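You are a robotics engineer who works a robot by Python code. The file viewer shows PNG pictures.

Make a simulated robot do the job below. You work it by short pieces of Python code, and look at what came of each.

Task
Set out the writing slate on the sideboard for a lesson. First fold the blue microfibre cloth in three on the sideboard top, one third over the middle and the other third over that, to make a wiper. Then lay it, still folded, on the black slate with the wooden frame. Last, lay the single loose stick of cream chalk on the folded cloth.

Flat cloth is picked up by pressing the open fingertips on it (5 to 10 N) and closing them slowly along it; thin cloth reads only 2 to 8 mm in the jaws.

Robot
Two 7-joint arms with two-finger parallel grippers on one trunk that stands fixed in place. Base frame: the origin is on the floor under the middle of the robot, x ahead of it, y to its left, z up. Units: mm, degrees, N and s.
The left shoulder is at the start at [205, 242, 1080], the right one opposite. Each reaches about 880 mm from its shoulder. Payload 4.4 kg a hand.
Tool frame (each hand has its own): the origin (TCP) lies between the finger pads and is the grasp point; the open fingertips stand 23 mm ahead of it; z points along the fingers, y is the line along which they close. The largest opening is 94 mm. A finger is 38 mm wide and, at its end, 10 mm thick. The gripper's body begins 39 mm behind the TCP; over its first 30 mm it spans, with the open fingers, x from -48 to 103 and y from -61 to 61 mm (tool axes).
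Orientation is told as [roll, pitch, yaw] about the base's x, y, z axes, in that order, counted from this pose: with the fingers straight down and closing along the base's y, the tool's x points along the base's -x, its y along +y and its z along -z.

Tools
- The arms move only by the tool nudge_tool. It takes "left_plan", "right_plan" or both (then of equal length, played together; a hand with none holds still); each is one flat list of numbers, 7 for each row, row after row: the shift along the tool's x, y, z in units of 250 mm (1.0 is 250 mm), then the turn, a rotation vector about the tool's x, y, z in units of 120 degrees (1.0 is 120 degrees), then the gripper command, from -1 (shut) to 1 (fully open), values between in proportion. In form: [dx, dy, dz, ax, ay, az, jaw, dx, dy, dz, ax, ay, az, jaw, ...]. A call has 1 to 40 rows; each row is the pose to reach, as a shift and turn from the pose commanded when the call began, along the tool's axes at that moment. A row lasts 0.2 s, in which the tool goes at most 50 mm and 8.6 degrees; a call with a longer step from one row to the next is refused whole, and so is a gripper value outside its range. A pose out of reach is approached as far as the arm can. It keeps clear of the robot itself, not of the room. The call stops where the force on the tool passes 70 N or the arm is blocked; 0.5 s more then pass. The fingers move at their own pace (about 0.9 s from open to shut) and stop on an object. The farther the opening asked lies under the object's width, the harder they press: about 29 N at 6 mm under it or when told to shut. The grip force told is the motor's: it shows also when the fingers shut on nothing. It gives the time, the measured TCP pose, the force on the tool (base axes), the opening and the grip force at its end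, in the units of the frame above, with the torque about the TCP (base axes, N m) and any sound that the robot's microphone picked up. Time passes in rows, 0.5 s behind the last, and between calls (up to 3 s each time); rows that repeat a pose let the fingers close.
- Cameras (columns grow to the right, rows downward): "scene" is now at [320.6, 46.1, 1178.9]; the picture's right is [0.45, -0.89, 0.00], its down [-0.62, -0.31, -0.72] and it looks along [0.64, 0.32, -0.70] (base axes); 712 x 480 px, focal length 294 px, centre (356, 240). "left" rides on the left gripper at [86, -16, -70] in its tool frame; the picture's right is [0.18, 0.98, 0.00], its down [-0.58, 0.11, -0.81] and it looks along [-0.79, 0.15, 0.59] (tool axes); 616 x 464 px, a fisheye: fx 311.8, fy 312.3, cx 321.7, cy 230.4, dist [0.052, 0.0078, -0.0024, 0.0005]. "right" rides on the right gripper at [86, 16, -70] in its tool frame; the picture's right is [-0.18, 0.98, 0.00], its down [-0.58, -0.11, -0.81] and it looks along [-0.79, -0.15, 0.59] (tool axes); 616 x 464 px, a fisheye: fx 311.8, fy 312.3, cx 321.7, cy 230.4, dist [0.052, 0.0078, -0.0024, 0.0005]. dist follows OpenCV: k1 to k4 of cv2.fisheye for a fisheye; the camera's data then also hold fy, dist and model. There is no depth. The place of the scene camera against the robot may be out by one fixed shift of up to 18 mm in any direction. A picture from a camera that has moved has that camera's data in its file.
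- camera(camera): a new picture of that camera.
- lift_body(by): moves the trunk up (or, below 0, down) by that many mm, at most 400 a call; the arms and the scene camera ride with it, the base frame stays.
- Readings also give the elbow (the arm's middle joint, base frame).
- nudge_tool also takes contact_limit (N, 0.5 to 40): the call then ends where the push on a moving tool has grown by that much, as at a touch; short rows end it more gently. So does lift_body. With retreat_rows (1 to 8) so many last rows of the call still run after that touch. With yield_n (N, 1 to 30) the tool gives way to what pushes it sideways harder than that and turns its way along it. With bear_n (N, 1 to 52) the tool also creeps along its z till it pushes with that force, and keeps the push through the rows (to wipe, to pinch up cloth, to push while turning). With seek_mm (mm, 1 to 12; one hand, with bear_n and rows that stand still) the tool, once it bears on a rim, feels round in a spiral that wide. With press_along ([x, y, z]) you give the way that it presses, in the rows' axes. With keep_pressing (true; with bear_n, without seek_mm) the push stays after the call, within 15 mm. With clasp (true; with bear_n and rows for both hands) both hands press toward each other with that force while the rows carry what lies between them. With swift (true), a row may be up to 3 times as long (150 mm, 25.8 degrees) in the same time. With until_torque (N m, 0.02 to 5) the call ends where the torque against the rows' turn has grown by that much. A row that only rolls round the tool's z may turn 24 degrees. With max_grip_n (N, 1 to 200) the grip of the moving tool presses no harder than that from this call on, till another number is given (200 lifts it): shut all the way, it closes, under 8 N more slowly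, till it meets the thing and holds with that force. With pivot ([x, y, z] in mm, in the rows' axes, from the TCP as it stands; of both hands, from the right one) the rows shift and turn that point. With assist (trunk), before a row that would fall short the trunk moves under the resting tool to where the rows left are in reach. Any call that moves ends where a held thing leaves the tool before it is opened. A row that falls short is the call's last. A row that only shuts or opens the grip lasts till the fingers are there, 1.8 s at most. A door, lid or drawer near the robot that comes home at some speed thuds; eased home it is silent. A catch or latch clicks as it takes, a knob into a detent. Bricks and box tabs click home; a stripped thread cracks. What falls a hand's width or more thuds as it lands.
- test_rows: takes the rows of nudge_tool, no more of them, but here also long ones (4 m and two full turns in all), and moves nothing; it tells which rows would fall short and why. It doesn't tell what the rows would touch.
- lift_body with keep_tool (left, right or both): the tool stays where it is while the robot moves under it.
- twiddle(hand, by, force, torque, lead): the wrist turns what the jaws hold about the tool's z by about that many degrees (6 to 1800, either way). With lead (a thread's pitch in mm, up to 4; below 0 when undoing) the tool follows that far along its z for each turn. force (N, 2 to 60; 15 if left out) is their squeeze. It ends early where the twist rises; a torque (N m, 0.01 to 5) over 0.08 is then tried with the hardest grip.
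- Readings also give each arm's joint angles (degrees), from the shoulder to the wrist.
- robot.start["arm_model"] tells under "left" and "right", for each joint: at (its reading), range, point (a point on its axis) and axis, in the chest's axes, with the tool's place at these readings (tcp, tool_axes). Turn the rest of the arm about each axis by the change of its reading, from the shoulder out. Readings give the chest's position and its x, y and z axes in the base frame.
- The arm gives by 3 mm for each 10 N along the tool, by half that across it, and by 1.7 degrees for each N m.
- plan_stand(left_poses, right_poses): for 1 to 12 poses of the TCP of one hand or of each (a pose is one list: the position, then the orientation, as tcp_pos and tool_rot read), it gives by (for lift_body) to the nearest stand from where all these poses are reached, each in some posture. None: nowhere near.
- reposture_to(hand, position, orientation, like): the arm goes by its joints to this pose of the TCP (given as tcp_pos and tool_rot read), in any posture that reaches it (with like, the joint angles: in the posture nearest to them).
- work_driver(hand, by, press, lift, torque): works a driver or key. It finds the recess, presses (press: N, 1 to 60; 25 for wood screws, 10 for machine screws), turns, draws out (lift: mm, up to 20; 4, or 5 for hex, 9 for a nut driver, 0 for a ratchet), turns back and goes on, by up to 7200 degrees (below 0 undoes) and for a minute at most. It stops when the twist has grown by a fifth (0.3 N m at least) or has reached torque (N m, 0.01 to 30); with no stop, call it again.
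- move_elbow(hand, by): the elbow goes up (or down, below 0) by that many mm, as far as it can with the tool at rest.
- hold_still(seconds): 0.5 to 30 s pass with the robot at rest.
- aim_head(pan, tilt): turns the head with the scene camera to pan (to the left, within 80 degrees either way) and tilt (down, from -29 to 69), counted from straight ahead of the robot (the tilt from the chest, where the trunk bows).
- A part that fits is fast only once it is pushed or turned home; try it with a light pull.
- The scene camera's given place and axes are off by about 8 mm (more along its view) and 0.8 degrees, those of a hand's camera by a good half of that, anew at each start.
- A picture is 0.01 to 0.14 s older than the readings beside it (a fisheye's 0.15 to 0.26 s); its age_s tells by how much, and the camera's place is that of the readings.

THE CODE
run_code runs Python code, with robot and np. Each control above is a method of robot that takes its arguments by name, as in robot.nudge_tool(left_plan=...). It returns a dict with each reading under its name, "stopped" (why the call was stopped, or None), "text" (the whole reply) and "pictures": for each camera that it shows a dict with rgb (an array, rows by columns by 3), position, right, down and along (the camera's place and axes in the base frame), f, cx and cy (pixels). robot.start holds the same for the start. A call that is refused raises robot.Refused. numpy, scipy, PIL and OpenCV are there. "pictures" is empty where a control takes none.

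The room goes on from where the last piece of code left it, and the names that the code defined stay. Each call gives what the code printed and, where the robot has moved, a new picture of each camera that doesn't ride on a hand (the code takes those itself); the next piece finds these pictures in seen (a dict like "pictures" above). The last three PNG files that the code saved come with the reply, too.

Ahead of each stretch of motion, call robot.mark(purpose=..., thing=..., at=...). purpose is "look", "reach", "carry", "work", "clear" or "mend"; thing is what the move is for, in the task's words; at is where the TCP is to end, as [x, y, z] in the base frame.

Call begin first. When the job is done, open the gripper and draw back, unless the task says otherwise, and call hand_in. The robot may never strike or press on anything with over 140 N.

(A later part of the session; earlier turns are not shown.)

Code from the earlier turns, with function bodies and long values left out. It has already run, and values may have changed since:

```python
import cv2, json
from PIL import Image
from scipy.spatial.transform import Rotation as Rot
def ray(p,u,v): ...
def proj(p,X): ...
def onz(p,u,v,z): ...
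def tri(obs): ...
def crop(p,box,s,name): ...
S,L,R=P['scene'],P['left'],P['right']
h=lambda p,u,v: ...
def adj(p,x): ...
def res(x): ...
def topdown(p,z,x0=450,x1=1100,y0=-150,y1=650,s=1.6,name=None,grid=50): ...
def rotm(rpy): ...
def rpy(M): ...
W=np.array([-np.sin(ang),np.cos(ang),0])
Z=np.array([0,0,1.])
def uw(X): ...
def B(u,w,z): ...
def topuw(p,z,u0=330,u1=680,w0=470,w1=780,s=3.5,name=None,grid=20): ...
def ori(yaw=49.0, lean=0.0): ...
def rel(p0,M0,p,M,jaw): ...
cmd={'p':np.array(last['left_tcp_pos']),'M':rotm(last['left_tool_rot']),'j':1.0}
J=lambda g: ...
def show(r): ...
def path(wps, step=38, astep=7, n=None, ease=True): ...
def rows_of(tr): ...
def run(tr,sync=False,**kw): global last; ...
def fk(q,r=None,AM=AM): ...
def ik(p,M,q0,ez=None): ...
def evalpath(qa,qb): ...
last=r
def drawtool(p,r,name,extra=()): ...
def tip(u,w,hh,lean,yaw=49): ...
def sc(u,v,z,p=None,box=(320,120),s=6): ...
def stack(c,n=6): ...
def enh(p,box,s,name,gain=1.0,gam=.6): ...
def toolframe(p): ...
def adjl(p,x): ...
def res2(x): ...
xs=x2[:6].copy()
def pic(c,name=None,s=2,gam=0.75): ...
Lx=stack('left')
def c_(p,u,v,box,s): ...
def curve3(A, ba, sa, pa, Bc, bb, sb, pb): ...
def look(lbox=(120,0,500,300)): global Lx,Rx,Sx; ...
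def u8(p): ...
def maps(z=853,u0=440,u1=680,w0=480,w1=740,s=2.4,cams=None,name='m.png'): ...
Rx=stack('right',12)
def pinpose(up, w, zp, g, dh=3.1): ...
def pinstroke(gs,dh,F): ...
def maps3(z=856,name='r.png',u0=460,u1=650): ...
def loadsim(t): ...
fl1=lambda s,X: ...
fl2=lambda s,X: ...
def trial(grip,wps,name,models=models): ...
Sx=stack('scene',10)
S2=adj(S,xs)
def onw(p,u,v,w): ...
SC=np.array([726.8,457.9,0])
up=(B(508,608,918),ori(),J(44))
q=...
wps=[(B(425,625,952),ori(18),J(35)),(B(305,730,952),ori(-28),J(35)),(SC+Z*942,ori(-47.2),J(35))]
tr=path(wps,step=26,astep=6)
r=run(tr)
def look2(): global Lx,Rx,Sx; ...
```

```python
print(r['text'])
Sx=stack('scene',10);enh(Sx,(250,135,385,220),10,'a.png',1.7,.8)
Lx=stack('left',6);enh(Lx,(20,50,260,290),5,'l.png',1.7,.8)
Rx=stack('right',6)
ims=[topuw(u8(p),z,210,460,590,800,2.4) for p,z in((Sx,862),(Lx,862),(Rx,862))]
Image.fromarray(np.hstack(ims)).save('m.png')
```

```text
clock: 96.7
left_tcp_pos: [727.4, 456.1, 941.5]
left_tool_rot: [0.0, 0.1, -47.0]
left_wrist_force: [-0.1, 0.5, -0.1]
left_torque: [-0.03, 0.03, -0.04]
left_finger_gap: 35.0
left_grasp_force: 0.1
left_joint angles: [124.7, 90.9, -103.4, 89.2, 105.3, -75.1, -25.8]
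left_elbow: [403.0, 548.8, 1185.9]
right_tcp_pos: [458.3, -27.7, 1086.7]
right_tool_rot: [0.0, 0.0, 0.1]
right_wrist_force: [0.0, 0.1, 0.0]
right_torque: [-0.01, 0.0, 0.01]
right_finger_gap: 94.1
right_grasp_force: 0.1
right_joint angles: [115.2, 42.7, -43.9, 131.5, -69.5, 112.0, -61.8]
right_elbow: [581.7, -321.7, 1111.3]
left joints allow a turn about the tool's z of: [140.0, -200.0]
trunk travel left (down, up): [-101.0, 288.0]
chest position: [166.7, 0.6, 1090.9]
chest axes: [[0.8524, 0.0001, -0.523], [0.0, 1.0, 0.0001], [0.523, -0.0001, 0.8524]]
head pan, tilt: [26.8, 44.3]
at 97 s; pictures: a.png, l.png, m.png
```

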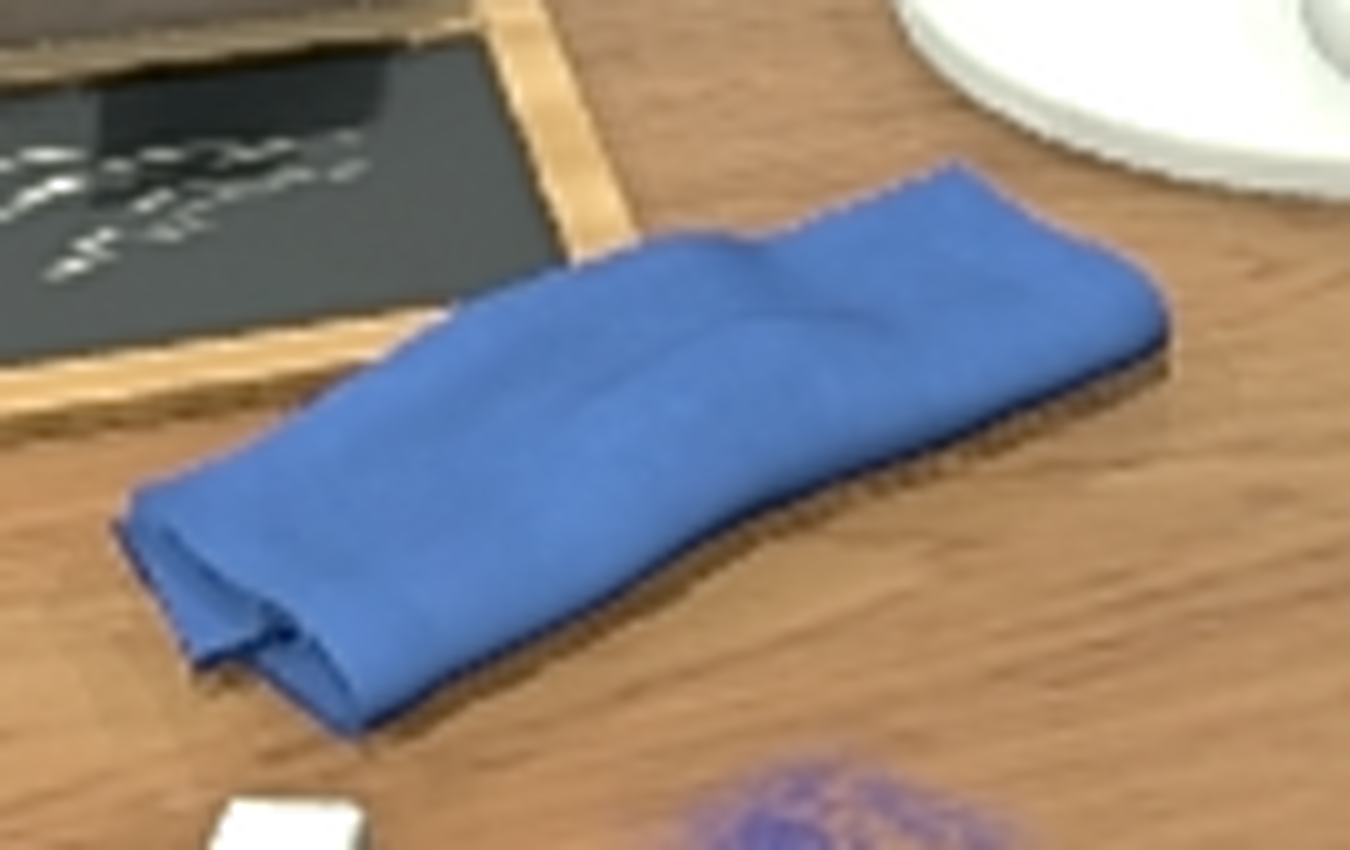

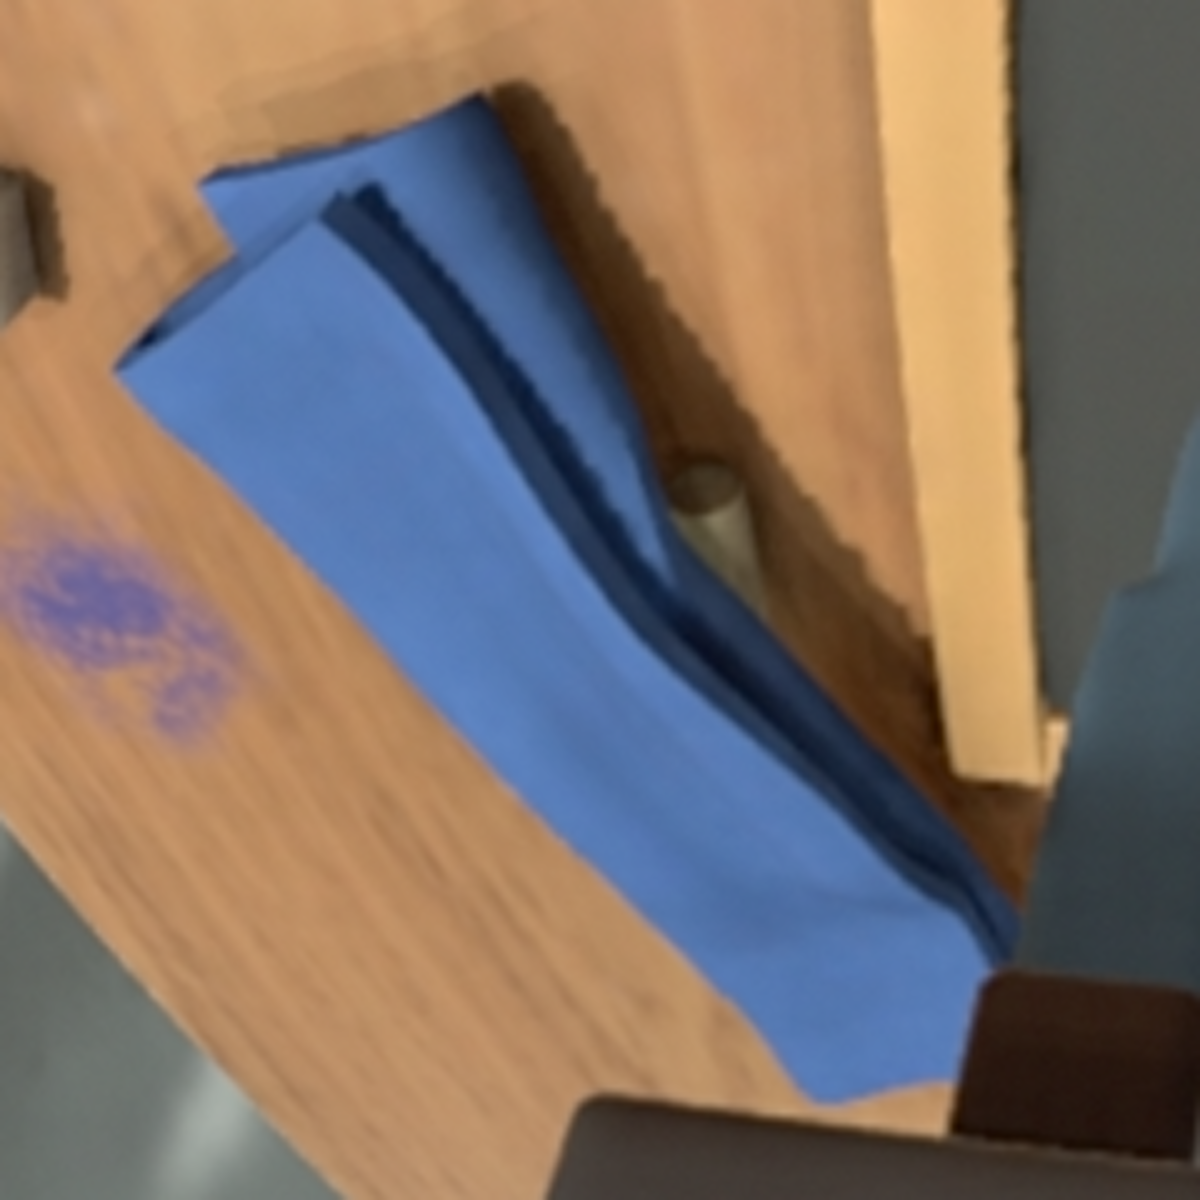

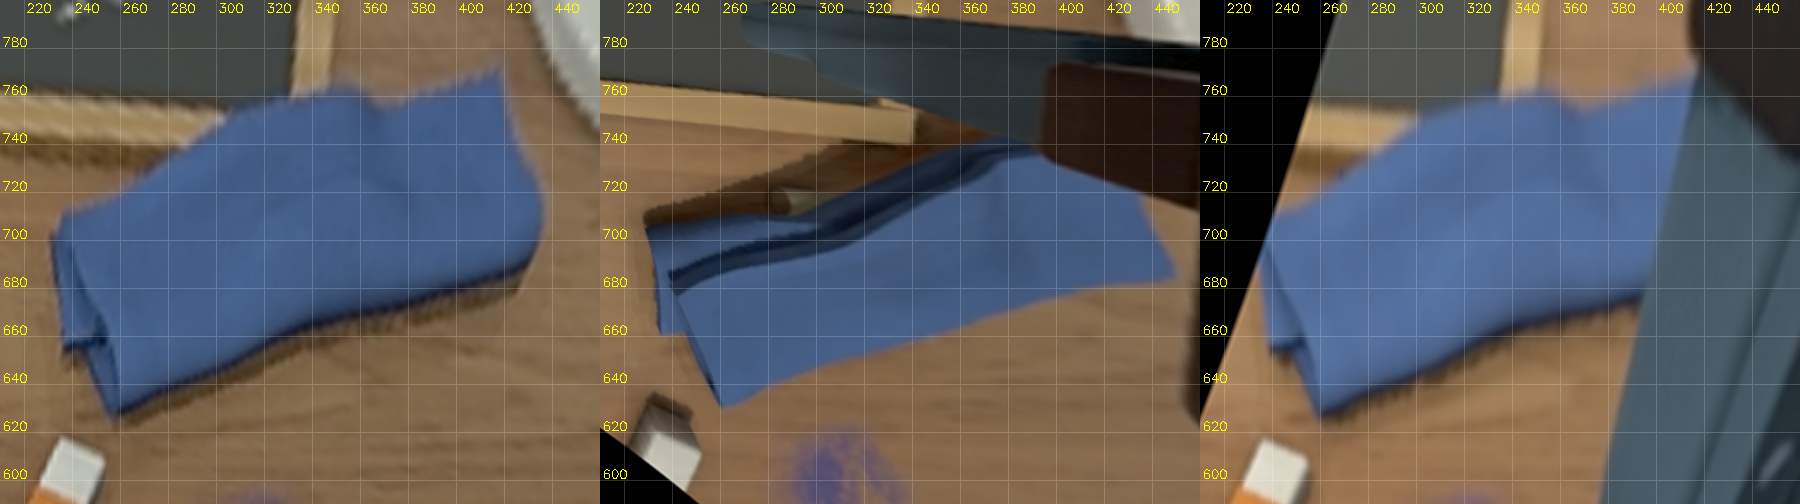

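```python
bs=(250,135);bl=(20,50)
for nm,a,b in[('flap1 corner',(197,662),(202,183)),('fold2 left',(355,733),(118,370)),('fold1 left',(115,520),(483,95)),('fold2 right',(1160,300),(825,1098))]:
    X,e=tri([c_(Sx,*a,bs,10),c_(Lx,*b,bl,5)]);print(nm,uw(X),e)
print('flap2 edge');curve3(Lx,bl,5,[(325,215),(430,330),(560,540),(640,640),(800,780),(900,875),(955,910),(990,965)],Sx,bs,10,[(200,548),(270,470),(330,395),(380,358),(460,300),(570,262),(700,232),(770,240),(870,195),(955,162)])
print('fold1 side',[uw(onz(*c_(Lx,*p,bl,5),z)) for p,z in[((483,95),855),((590,320),860),((655,480),866),((700,570),867),((830,710),866),((950,820),860),((1020,910),856)]])
print('fold2 side',[uw(onz(*c_(Sx,*p,bs,10),857)) for p in[(365,732),(560,630),(740,525),(900,462),(1165,345)]])
print('chalk end',uw(onz(*c_(Lx,705,488,bl,5),855)),'slate nr',uw(onz(*c_(Lx,958,778,bl,5),859)))
```

```text
flap1 corner [237.  658.9 859.8] [0.5, 0.5]
fold2 left [259.3 630.1 860.9] [1.8, 1.8]
fold1 left [230.8 704.1 860.9] [1.0, 1.0]
fold2 right [430.7 694.  869.4] [0.8, 0.8]
flap2 edge
(325, 215) [241.6 681.1 866.2] [2.0, 2.0] [200. 548.]
(430, 330) [254.4 691.8 868.9] [0.1, 0.1] [248.3 494.2]
(560, 540) [278.2 705.7 879.3] [0.0, 0.0] [355.9 375.9]
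(640, 640) [292.2 712.7 882. ] [0.0, 0.0] [421.4 328. ]
(800, 780) [319.2 726.4 881. ] [0.1, 0.1] [547.2 269.9]
(900, 875) [343.9 734.1 878. ] [0.0, 0.0] [664.1 240.3]
(955, 910) [357.7 738.6 874. ] [0.0, 0.0] [726.6 235. ]
(990, 965) [375.6 740.4 872.3] [0.1, 0.1] [811.4 221.4]
fold1 side [array([232.3, 699.9, 855. ]), array([260.3, 707.5, 860. ]), array([280.2, 712.5, 866. ]), array([294.5, 714.7, 867. ]), array([321.9, 725.7, 866. ]), array([353.3, 735.7, 860. ]), array([382.8, 741.2, 856. ])]
fold2 side [array([259.7, 633.6, 857. ]), array([297.3, 649.1, 857. ]), array([336.1, 667.9, 857. ]), array([370.1, 676.5, 857. ]), array([432.8, 696.1, 857. ])]
chalk end [290.7 712.1 855. ] slate nr [344.2 738.7 859. ]
at 97 s; pictures: none, as the robot has not moved
```

```python
def ori2(yaw,tilt=0.):
    a=np.array([np.cos(np.radians(yaw)),np.sin(np.radians(yaw)),0]);return Rot.from_rotvec(np.radians(tilt)*a).as_matrix()@rotm([0,0,yaw])
def tip2(u,w,hh,yaw,tilt=0.):
    M=ori2(yaw,tilt);return B(u,w,850+hh)-23*M[:,2],M
robot.mark(purpose='mend',thing='folded blue microfibre cloth',at=tip2(331,697,8,-23,7)[0].round().tolist())
r=run(path([tip2(322,715,66,-27,5)+(J(80),),tip2(331,697,44,-23,7)+(J(80),)],step=26))
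def look3(box=(235,110,395,220)):
    global Lx,Sx,Rx
    Sx=stack('scene',6);enh(Sx,box,8,'a.png',1.6,.8)
    Lx=stack('left',3);enh(Lx,(0,0,616,330),2,'l.png',1.4,.8)
look3()
def marktips(hh):
    im=np.array(Image.open('l.png'));P0=np.array(last['left_tcp_pos']);M=rotm(last['left_tool_rot']);g=last['left_finger_gap']/2+1.3
    for sy in(-g,g):
        X=np.array([P0+M@np.array([sx,sy,23]) for sx in(-19,19)]);X[:,2]=850+hh;q=(proj(Lx,X)*2+.5).astype(int);cv2.line(im,tuple(q[0]),tuple(q[1]),(0,255,0),2)
    Image.fromarray(im).save('l.png')
marktips(15)
```

```text
stop None | t 98.8 | tcp [705.2, 303.8, 916.7] uw [332.9 691.9 916.7] rot [7.3, -0.5, -22.8] F [-0.5, -0.2, -0.3] T [-0.03, -0.02, -0.03] gap 79.8 grip 0.0 elbow [456.6, 507.4, 1191.9] q [128.7, 80.7, -106.2, 106.0, 94.1, -72.1, 27.7]
at 99 s; pictures: scene, a.png, l.png
```

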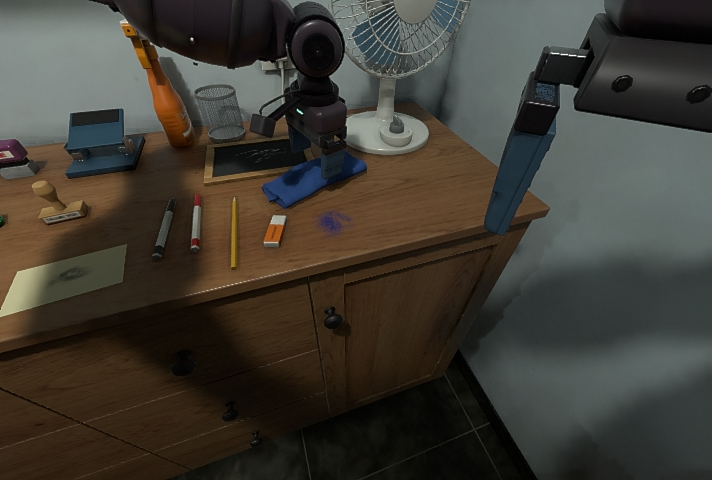

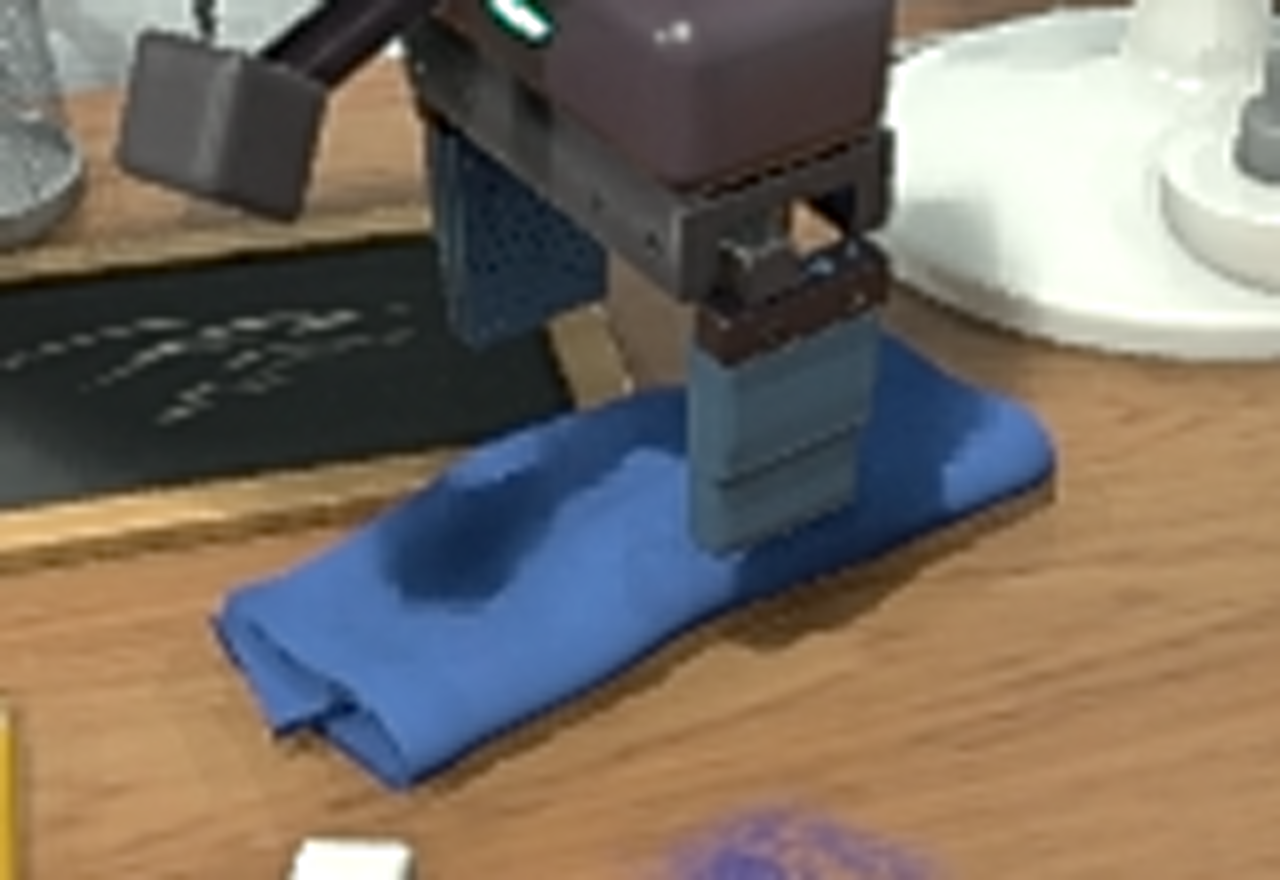

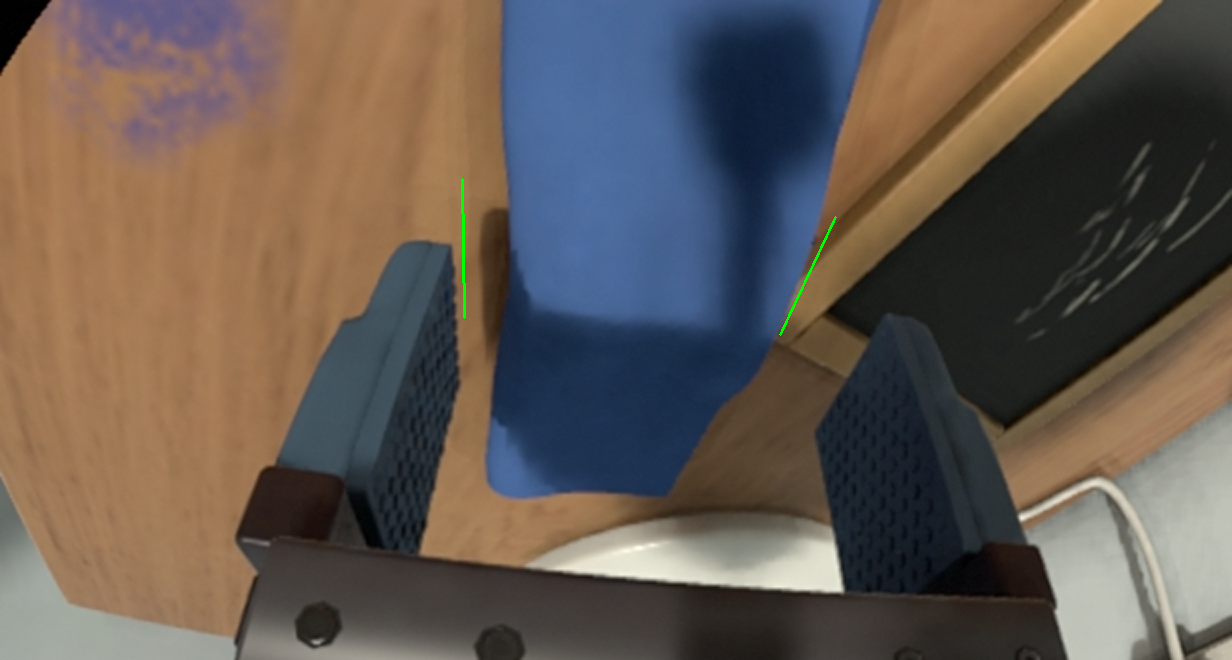

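```python
r=run([tip2(331,697,hh,-23,7)+(J(80),) for hh in (32,22,15,11,8.5)],contact_limit=3)
z0=last['left_tcp_pos'][2];print('far tip h',z0-23*np.cos(np.radians(7))+40*np.sin(np.radians(7))-850)
if not r['stopped']:
    tr=[tip2(331.5,695.5,8.5+(80-g)*0.06,-23,7)+(J(g),) for g in (72,65,58,52,46,41,36,32,32)]
    r=run(tr,max_grip_n=2);look3()
```

```text
stop None | t 100.9 | tcp [704.2, 302.7, 880.5] uw [332.9 690.4 880.5] rot [7.1, -0.5, -22.8] F [0.0, 1.4, -0.4] T [0.03, -0.04, -0.01] gap 79.8 grip 0.0 elbow [464.6, 504.1, 1177.9] q [124.9, 79.2, -106.6, 105.5, 91.5, -68.8, 29.0]
far tip h 12.546212248455504
stop None | t 105.6 | tcp [705.1, 302.1, 883.3] uw [334.  690.6 883.3] rot [7.1, -0.6, -22.8] F [-0.3, 0.3, 0.4] T [0.02, -0.02, 0.03] gap 31.6 grip 1.3 elbow [464.4, 502.3, 1185.8] q [126.4, 79.0, -108.1, 105.6, 92.1, -68.4, 29.0]
at 106 s; pictures: scene, a.png, l.png
```

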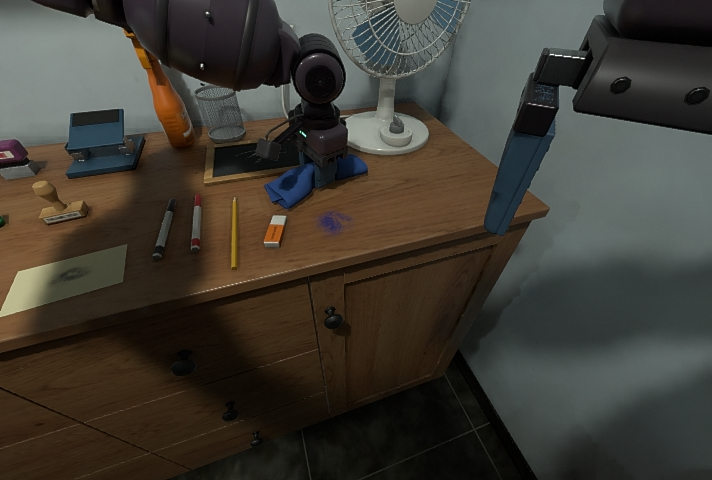

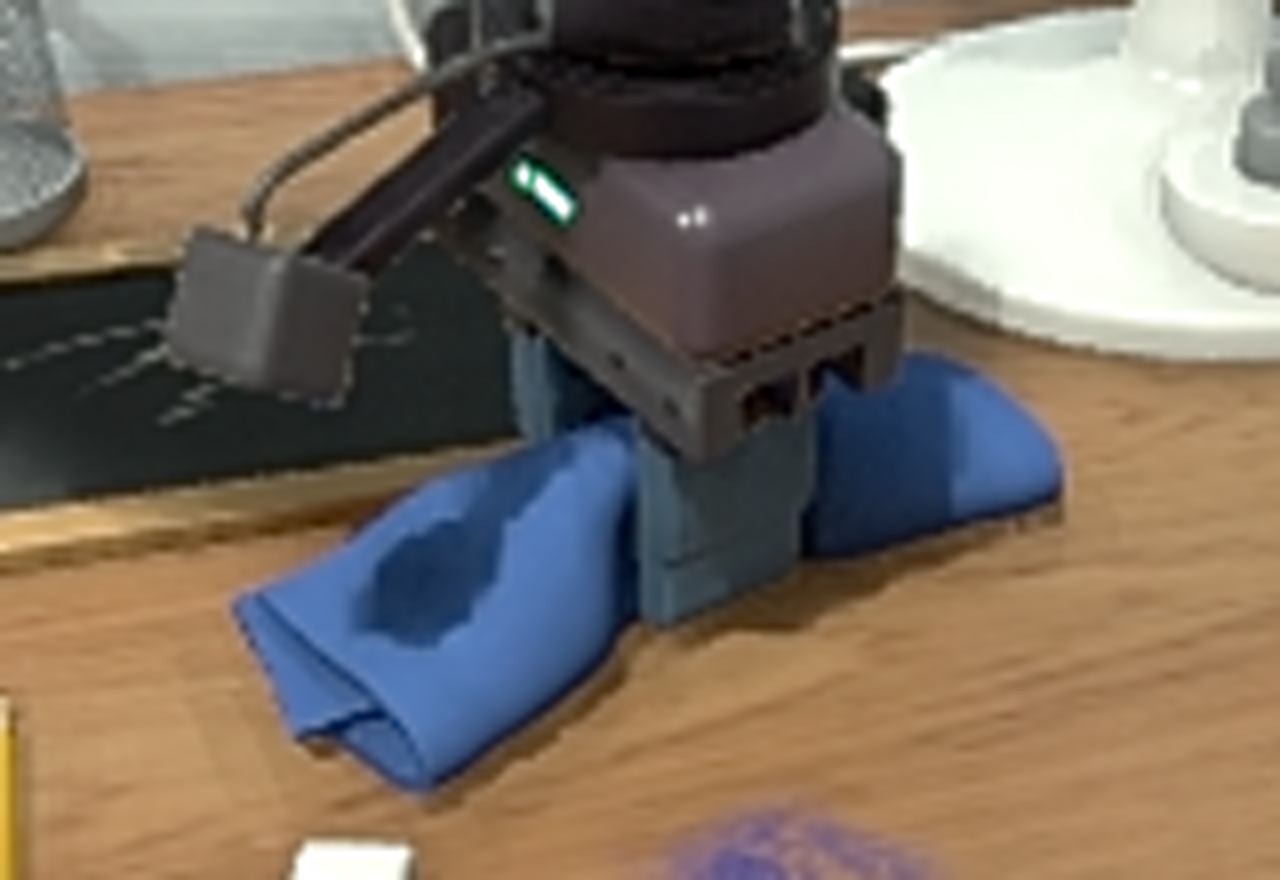

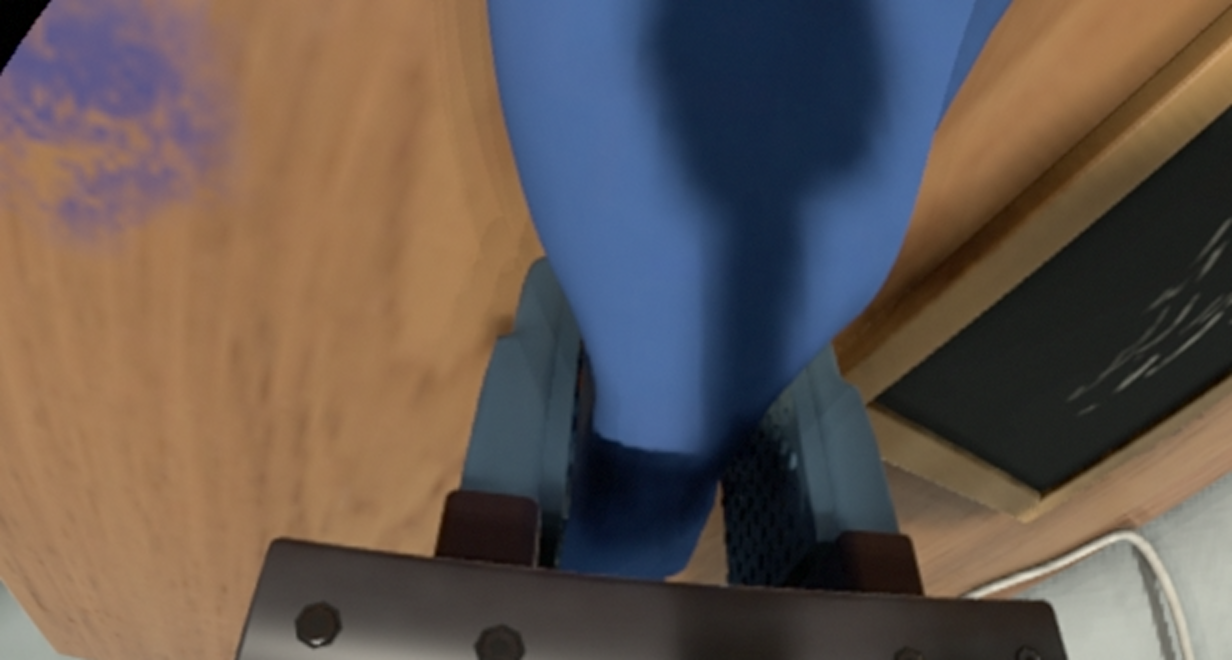

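```python
robot.mark(purpose='carry',thing='folded blue microfibre cloth',at=(SC+Z*882).round().tolist())
tr=[tip2(331.5,695.5,hh,-23,t)+(-1,) for hh,t in[(11.6,7),(11.8,7),(12,7),(12.3,7),(14,7),(19,6),(27,5),(36,3),(43,2),(46,1)]]
r=run(tr,max_grip_n=2);look3()
```

```text
stop None | t 109.7 | tcp [706.4, 304.9, 918.6] uw [333.1 693.6 918.6] rot [1.3, -0.2, -22.8] F [1.3, -0.7, -0.8] T [0.01, 0.0, 0.01] gap 21.3 grip 1.5 elbow [450.7, 513.4, 1188.0] q [127.4, 81.7, -104.5, 103.8, 100.3, -70.9, 22.7]
at 110 s; pictures: scene, a.png, l.png
```

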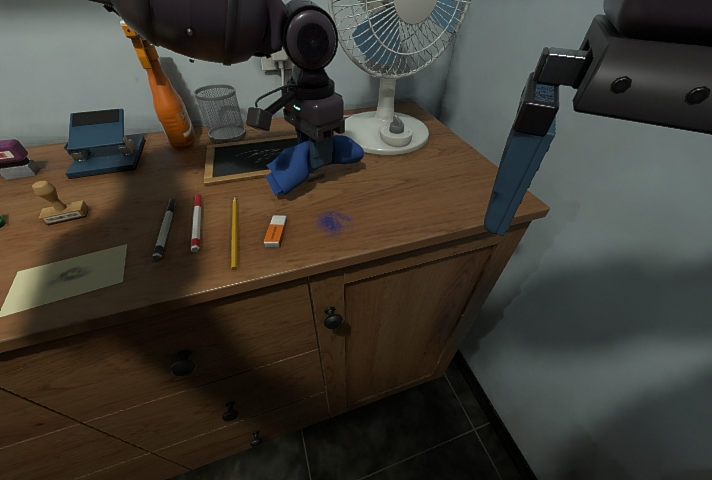

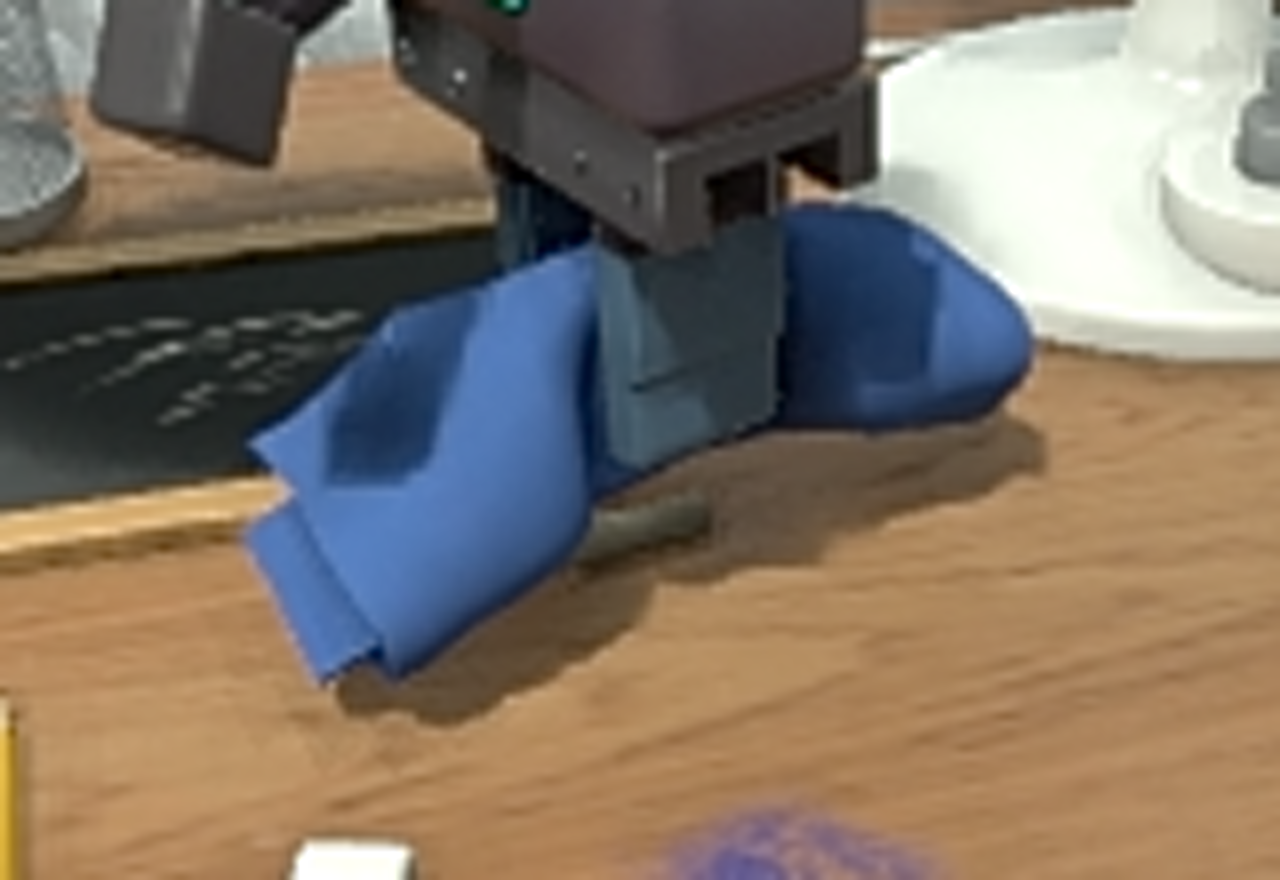

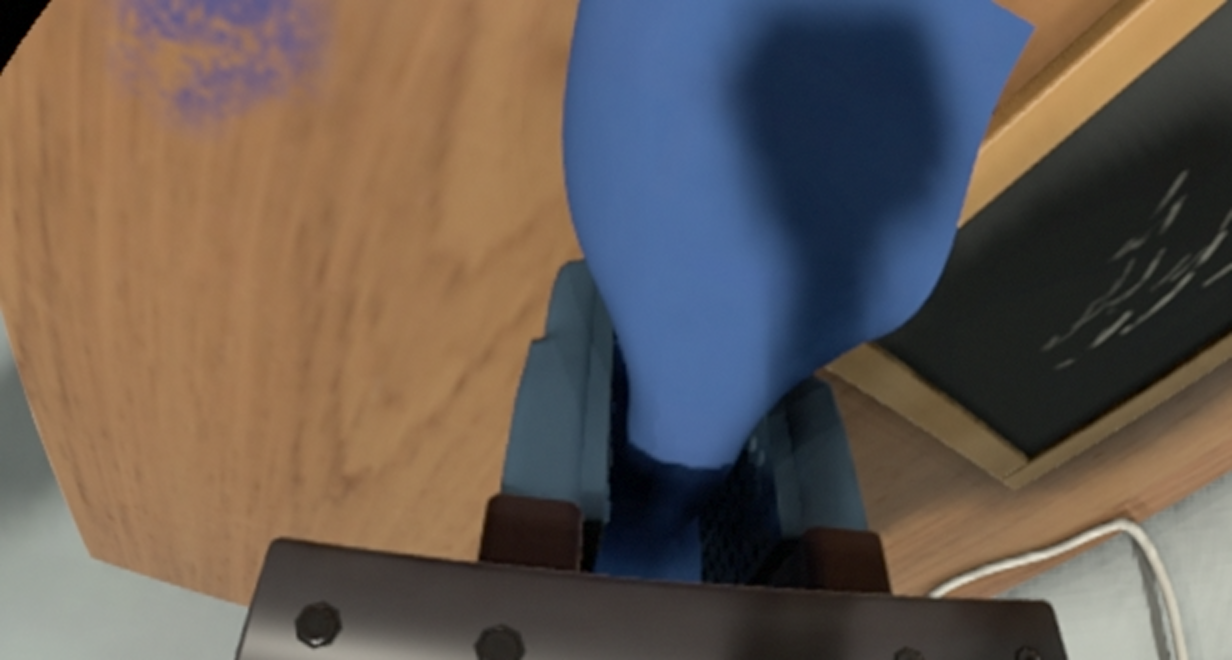

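```python
wps=[tip2(322,706,64,-25)+(-1,),tip2(272,788,66,-42)+(-1,),tip2(250,820,46,-47.2)+(-1,),tip2(249,822,24,-47.2)+(-1,)]
r=run(path(wps,step=20,astep=5),max_grip_n=2)
if not r['stopped']:
    r=run([tip2(249,822,hh,-47.2)+(-1,) for hh in (19,15,12,10)],contact_limit=2.5)
SB=(185,90,345,200);look3(SB)
```

```text
stop None | t 113.1 | tcp [725.8, 455.0, 896.8] uw [249.3 819.6 896.8] rot [0.2, -0.4, -46.8] F [0.2, 0.1, -0.4] T [0.05, 0.0, 0.04] gap 21.3 grip 1.4 elbow [409.9, 546.5, 1174.4] q [120.3, 89.2, -105.0, 89.1, 104.6, -68.9, -25.3]
clock: 114.8
stop stopped in row 4 (left hand): the force on the tool changed by as much as was asked; the commanded pose now lies on the row's line, as far along as the tool got | t 114.8 | tcp [727.3, 454.2, 885.4] uw [250.9 819.9 885.4] rot [0.0, -0.3, -46.9] F [0.0, -0.1, 0.4] T [-0.04, 0.02, 0.0] gap 21.3 grip 1.6 elbow [412.3, 546.3, 1170.2] q [119.0, 88.7, -104.8, 88.9, 104.3, -67.7, -25.2]
at 115 s; pictures: scene, a.png, l.png
```

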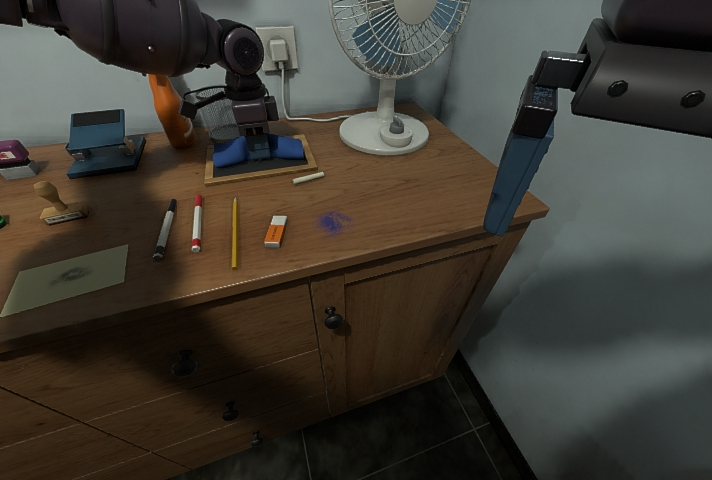

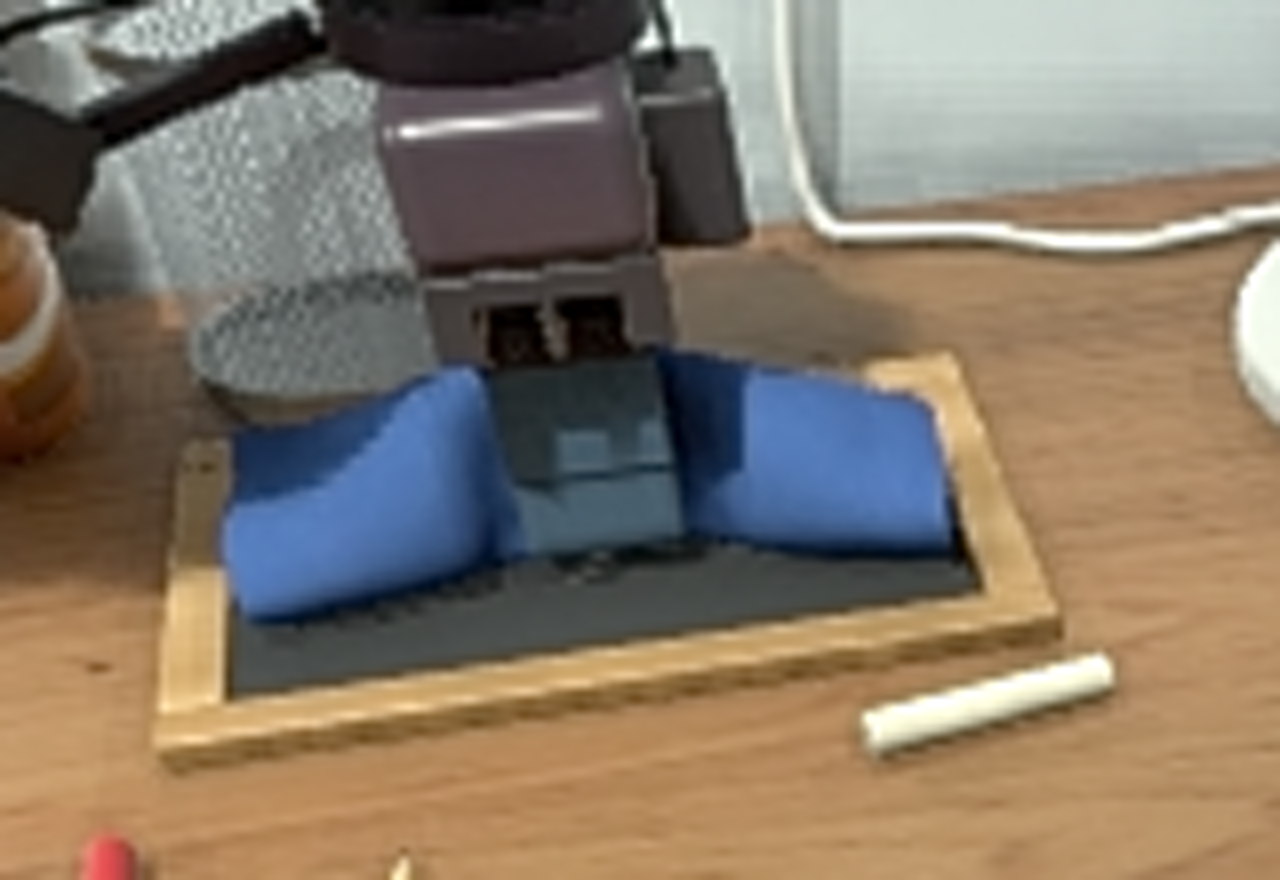

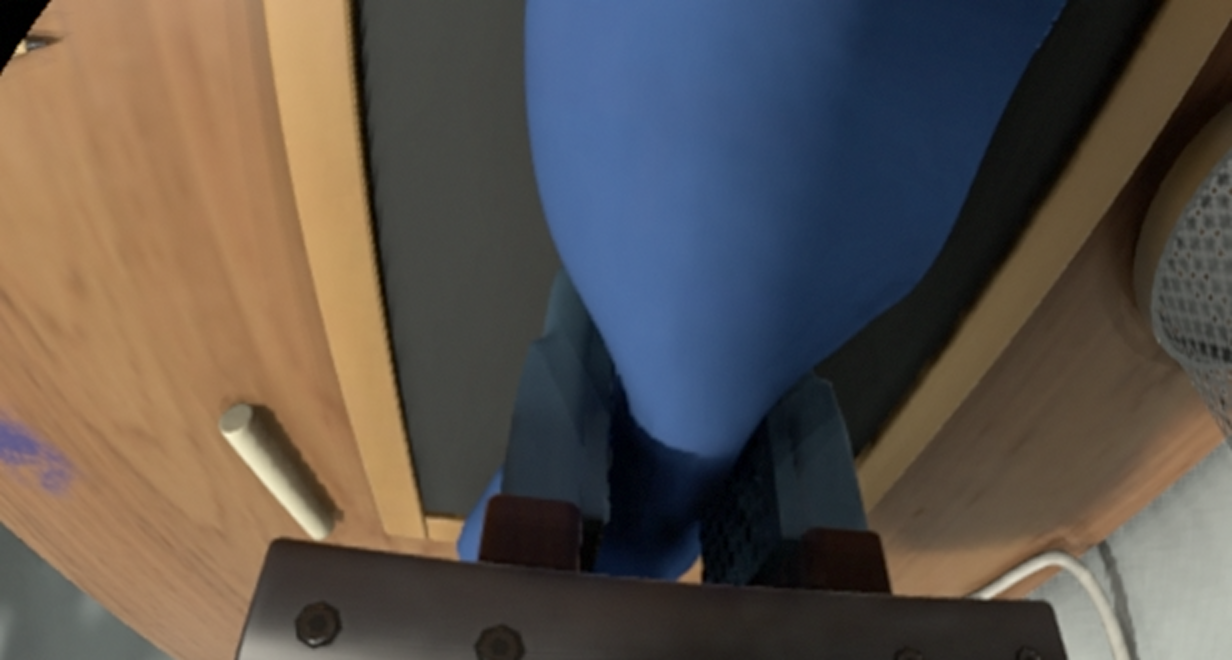

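```python
p0=cmd['p'].copy();M=cmd['M']
robot.mark(purpose='clear',thing='folded blue microfibre cloth',at=(p0+Z*62).round().tolist())
tr=[(p0+Z*dz,M,J(g)) for g,dz in[(27,.3),(35,.6),(44,.9),(54,1.2),(64,1.5),(75,1.8),(86,2.1),(88,2.5),(88,4),(88,10),(88,24),(88,42),(88,56),(88,62)]]
r=run(tr,max_grip_n=200);look3(SB)
```

```text
stop None | t 133.7 | tcp [726.2, 456.8, 948.1] uw [248.4 821.2 948.1] rot [0.1, -0.3, -47.3] F [0.0, -0.1, -0.1] T [0.02, 0.01, -0.02] gap 88.8 grip 0.1 elbow [401.6, 551.1, 1185.0] q [123.0, 91.3, -100.8, 89.3, 104.9, -75.9, -26.1]
at 134 s; pictures: scene, a.png, l.png
```

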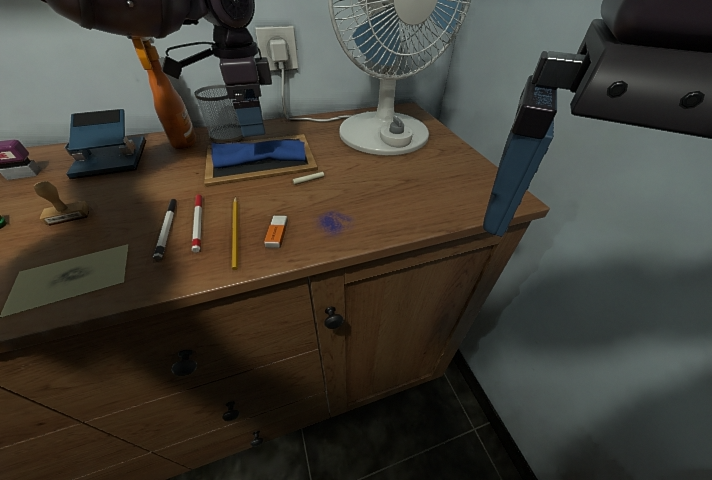

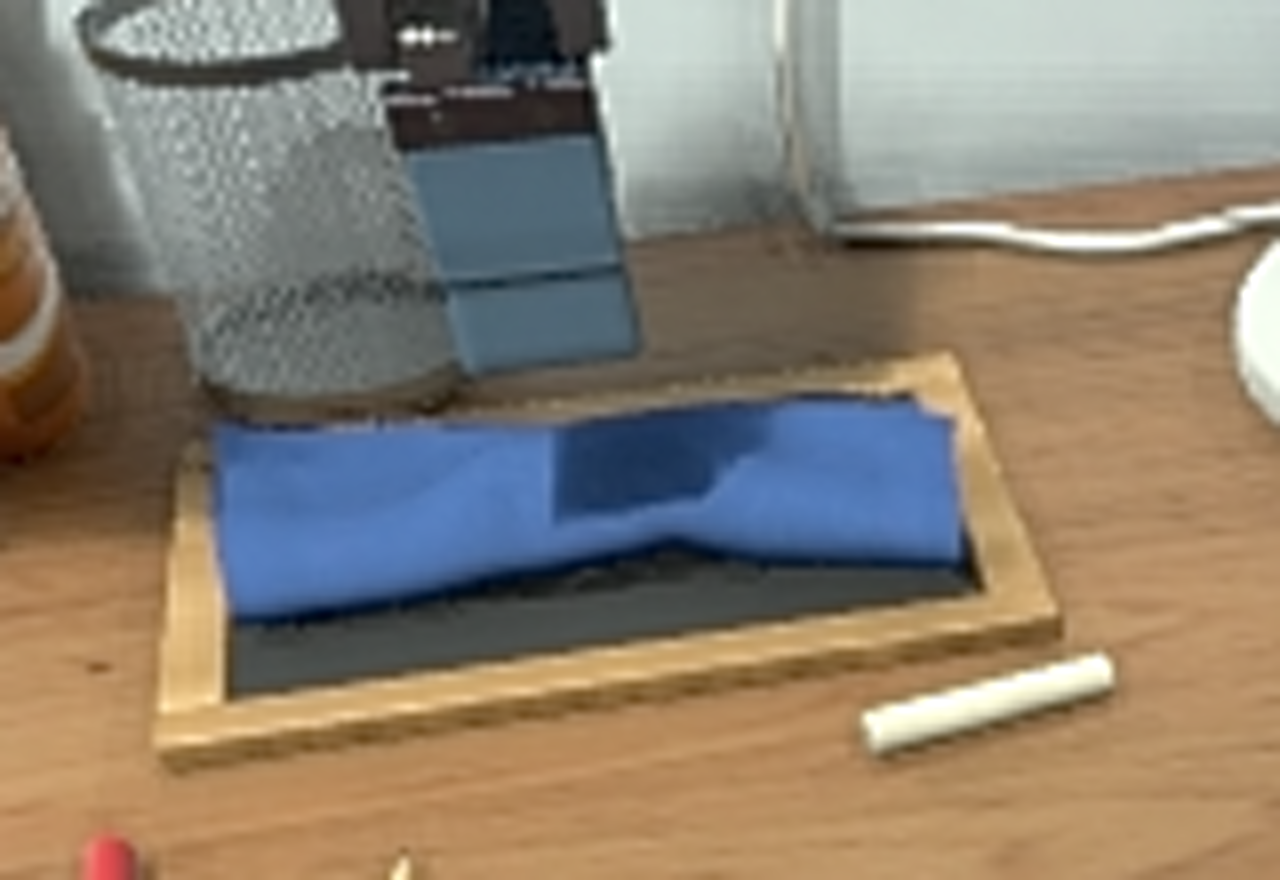

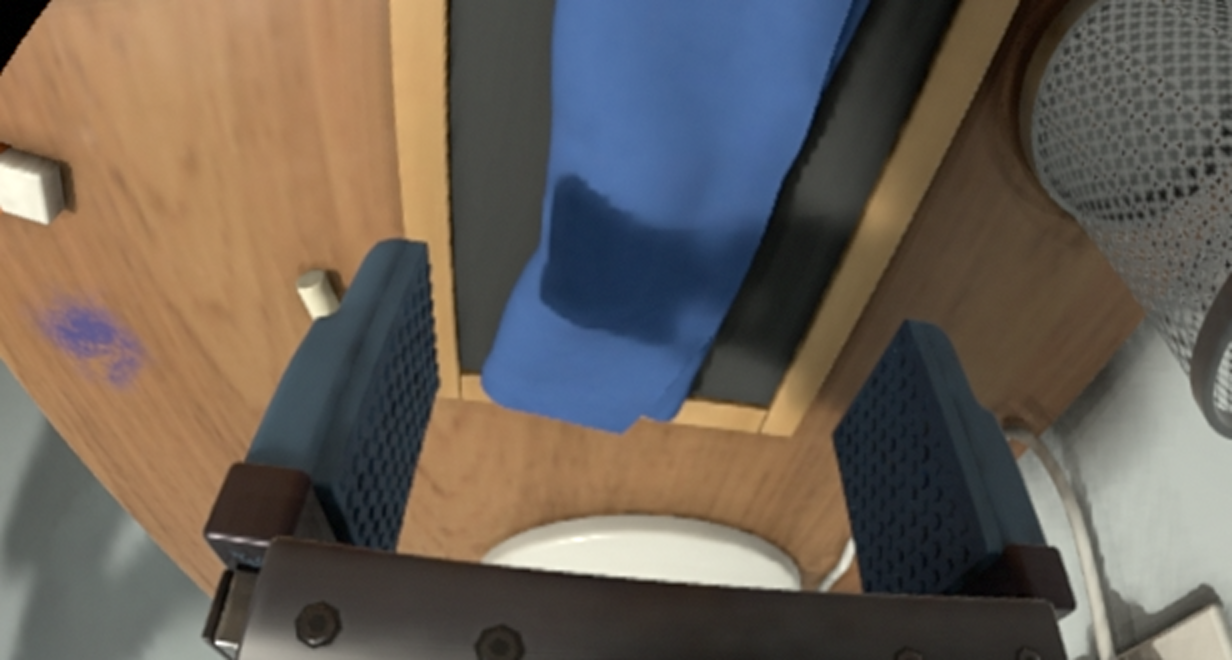

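```python
Sx=stack('scene',12);enh(Sx,(200,128,330,190),11,'a.png',1.9,.85)
Lx=stack('left',6);enh(Lx,(200,0,470,230),5,'l.png',1.7,.9)
Rx=stack('right',8)
ims=[topuw(u8(p),z,120,380,680,920,2.6) for p,z in((Sx,866),(Lx,870))]
Image.fromarray(np.hstack(ims)).save('m.png')
bs=(185,90)
print('chalk',uw(onz(*c_(Sx,870,732,bs,8),855)),uw(onz(*c_(Sx,1110,672,bs,8),855)))
```

```text
chalk [290.1 711.6 855. ] [350.3 715.9 855. ]
at 134 s; pictures: a.png, l.png, m.png
```

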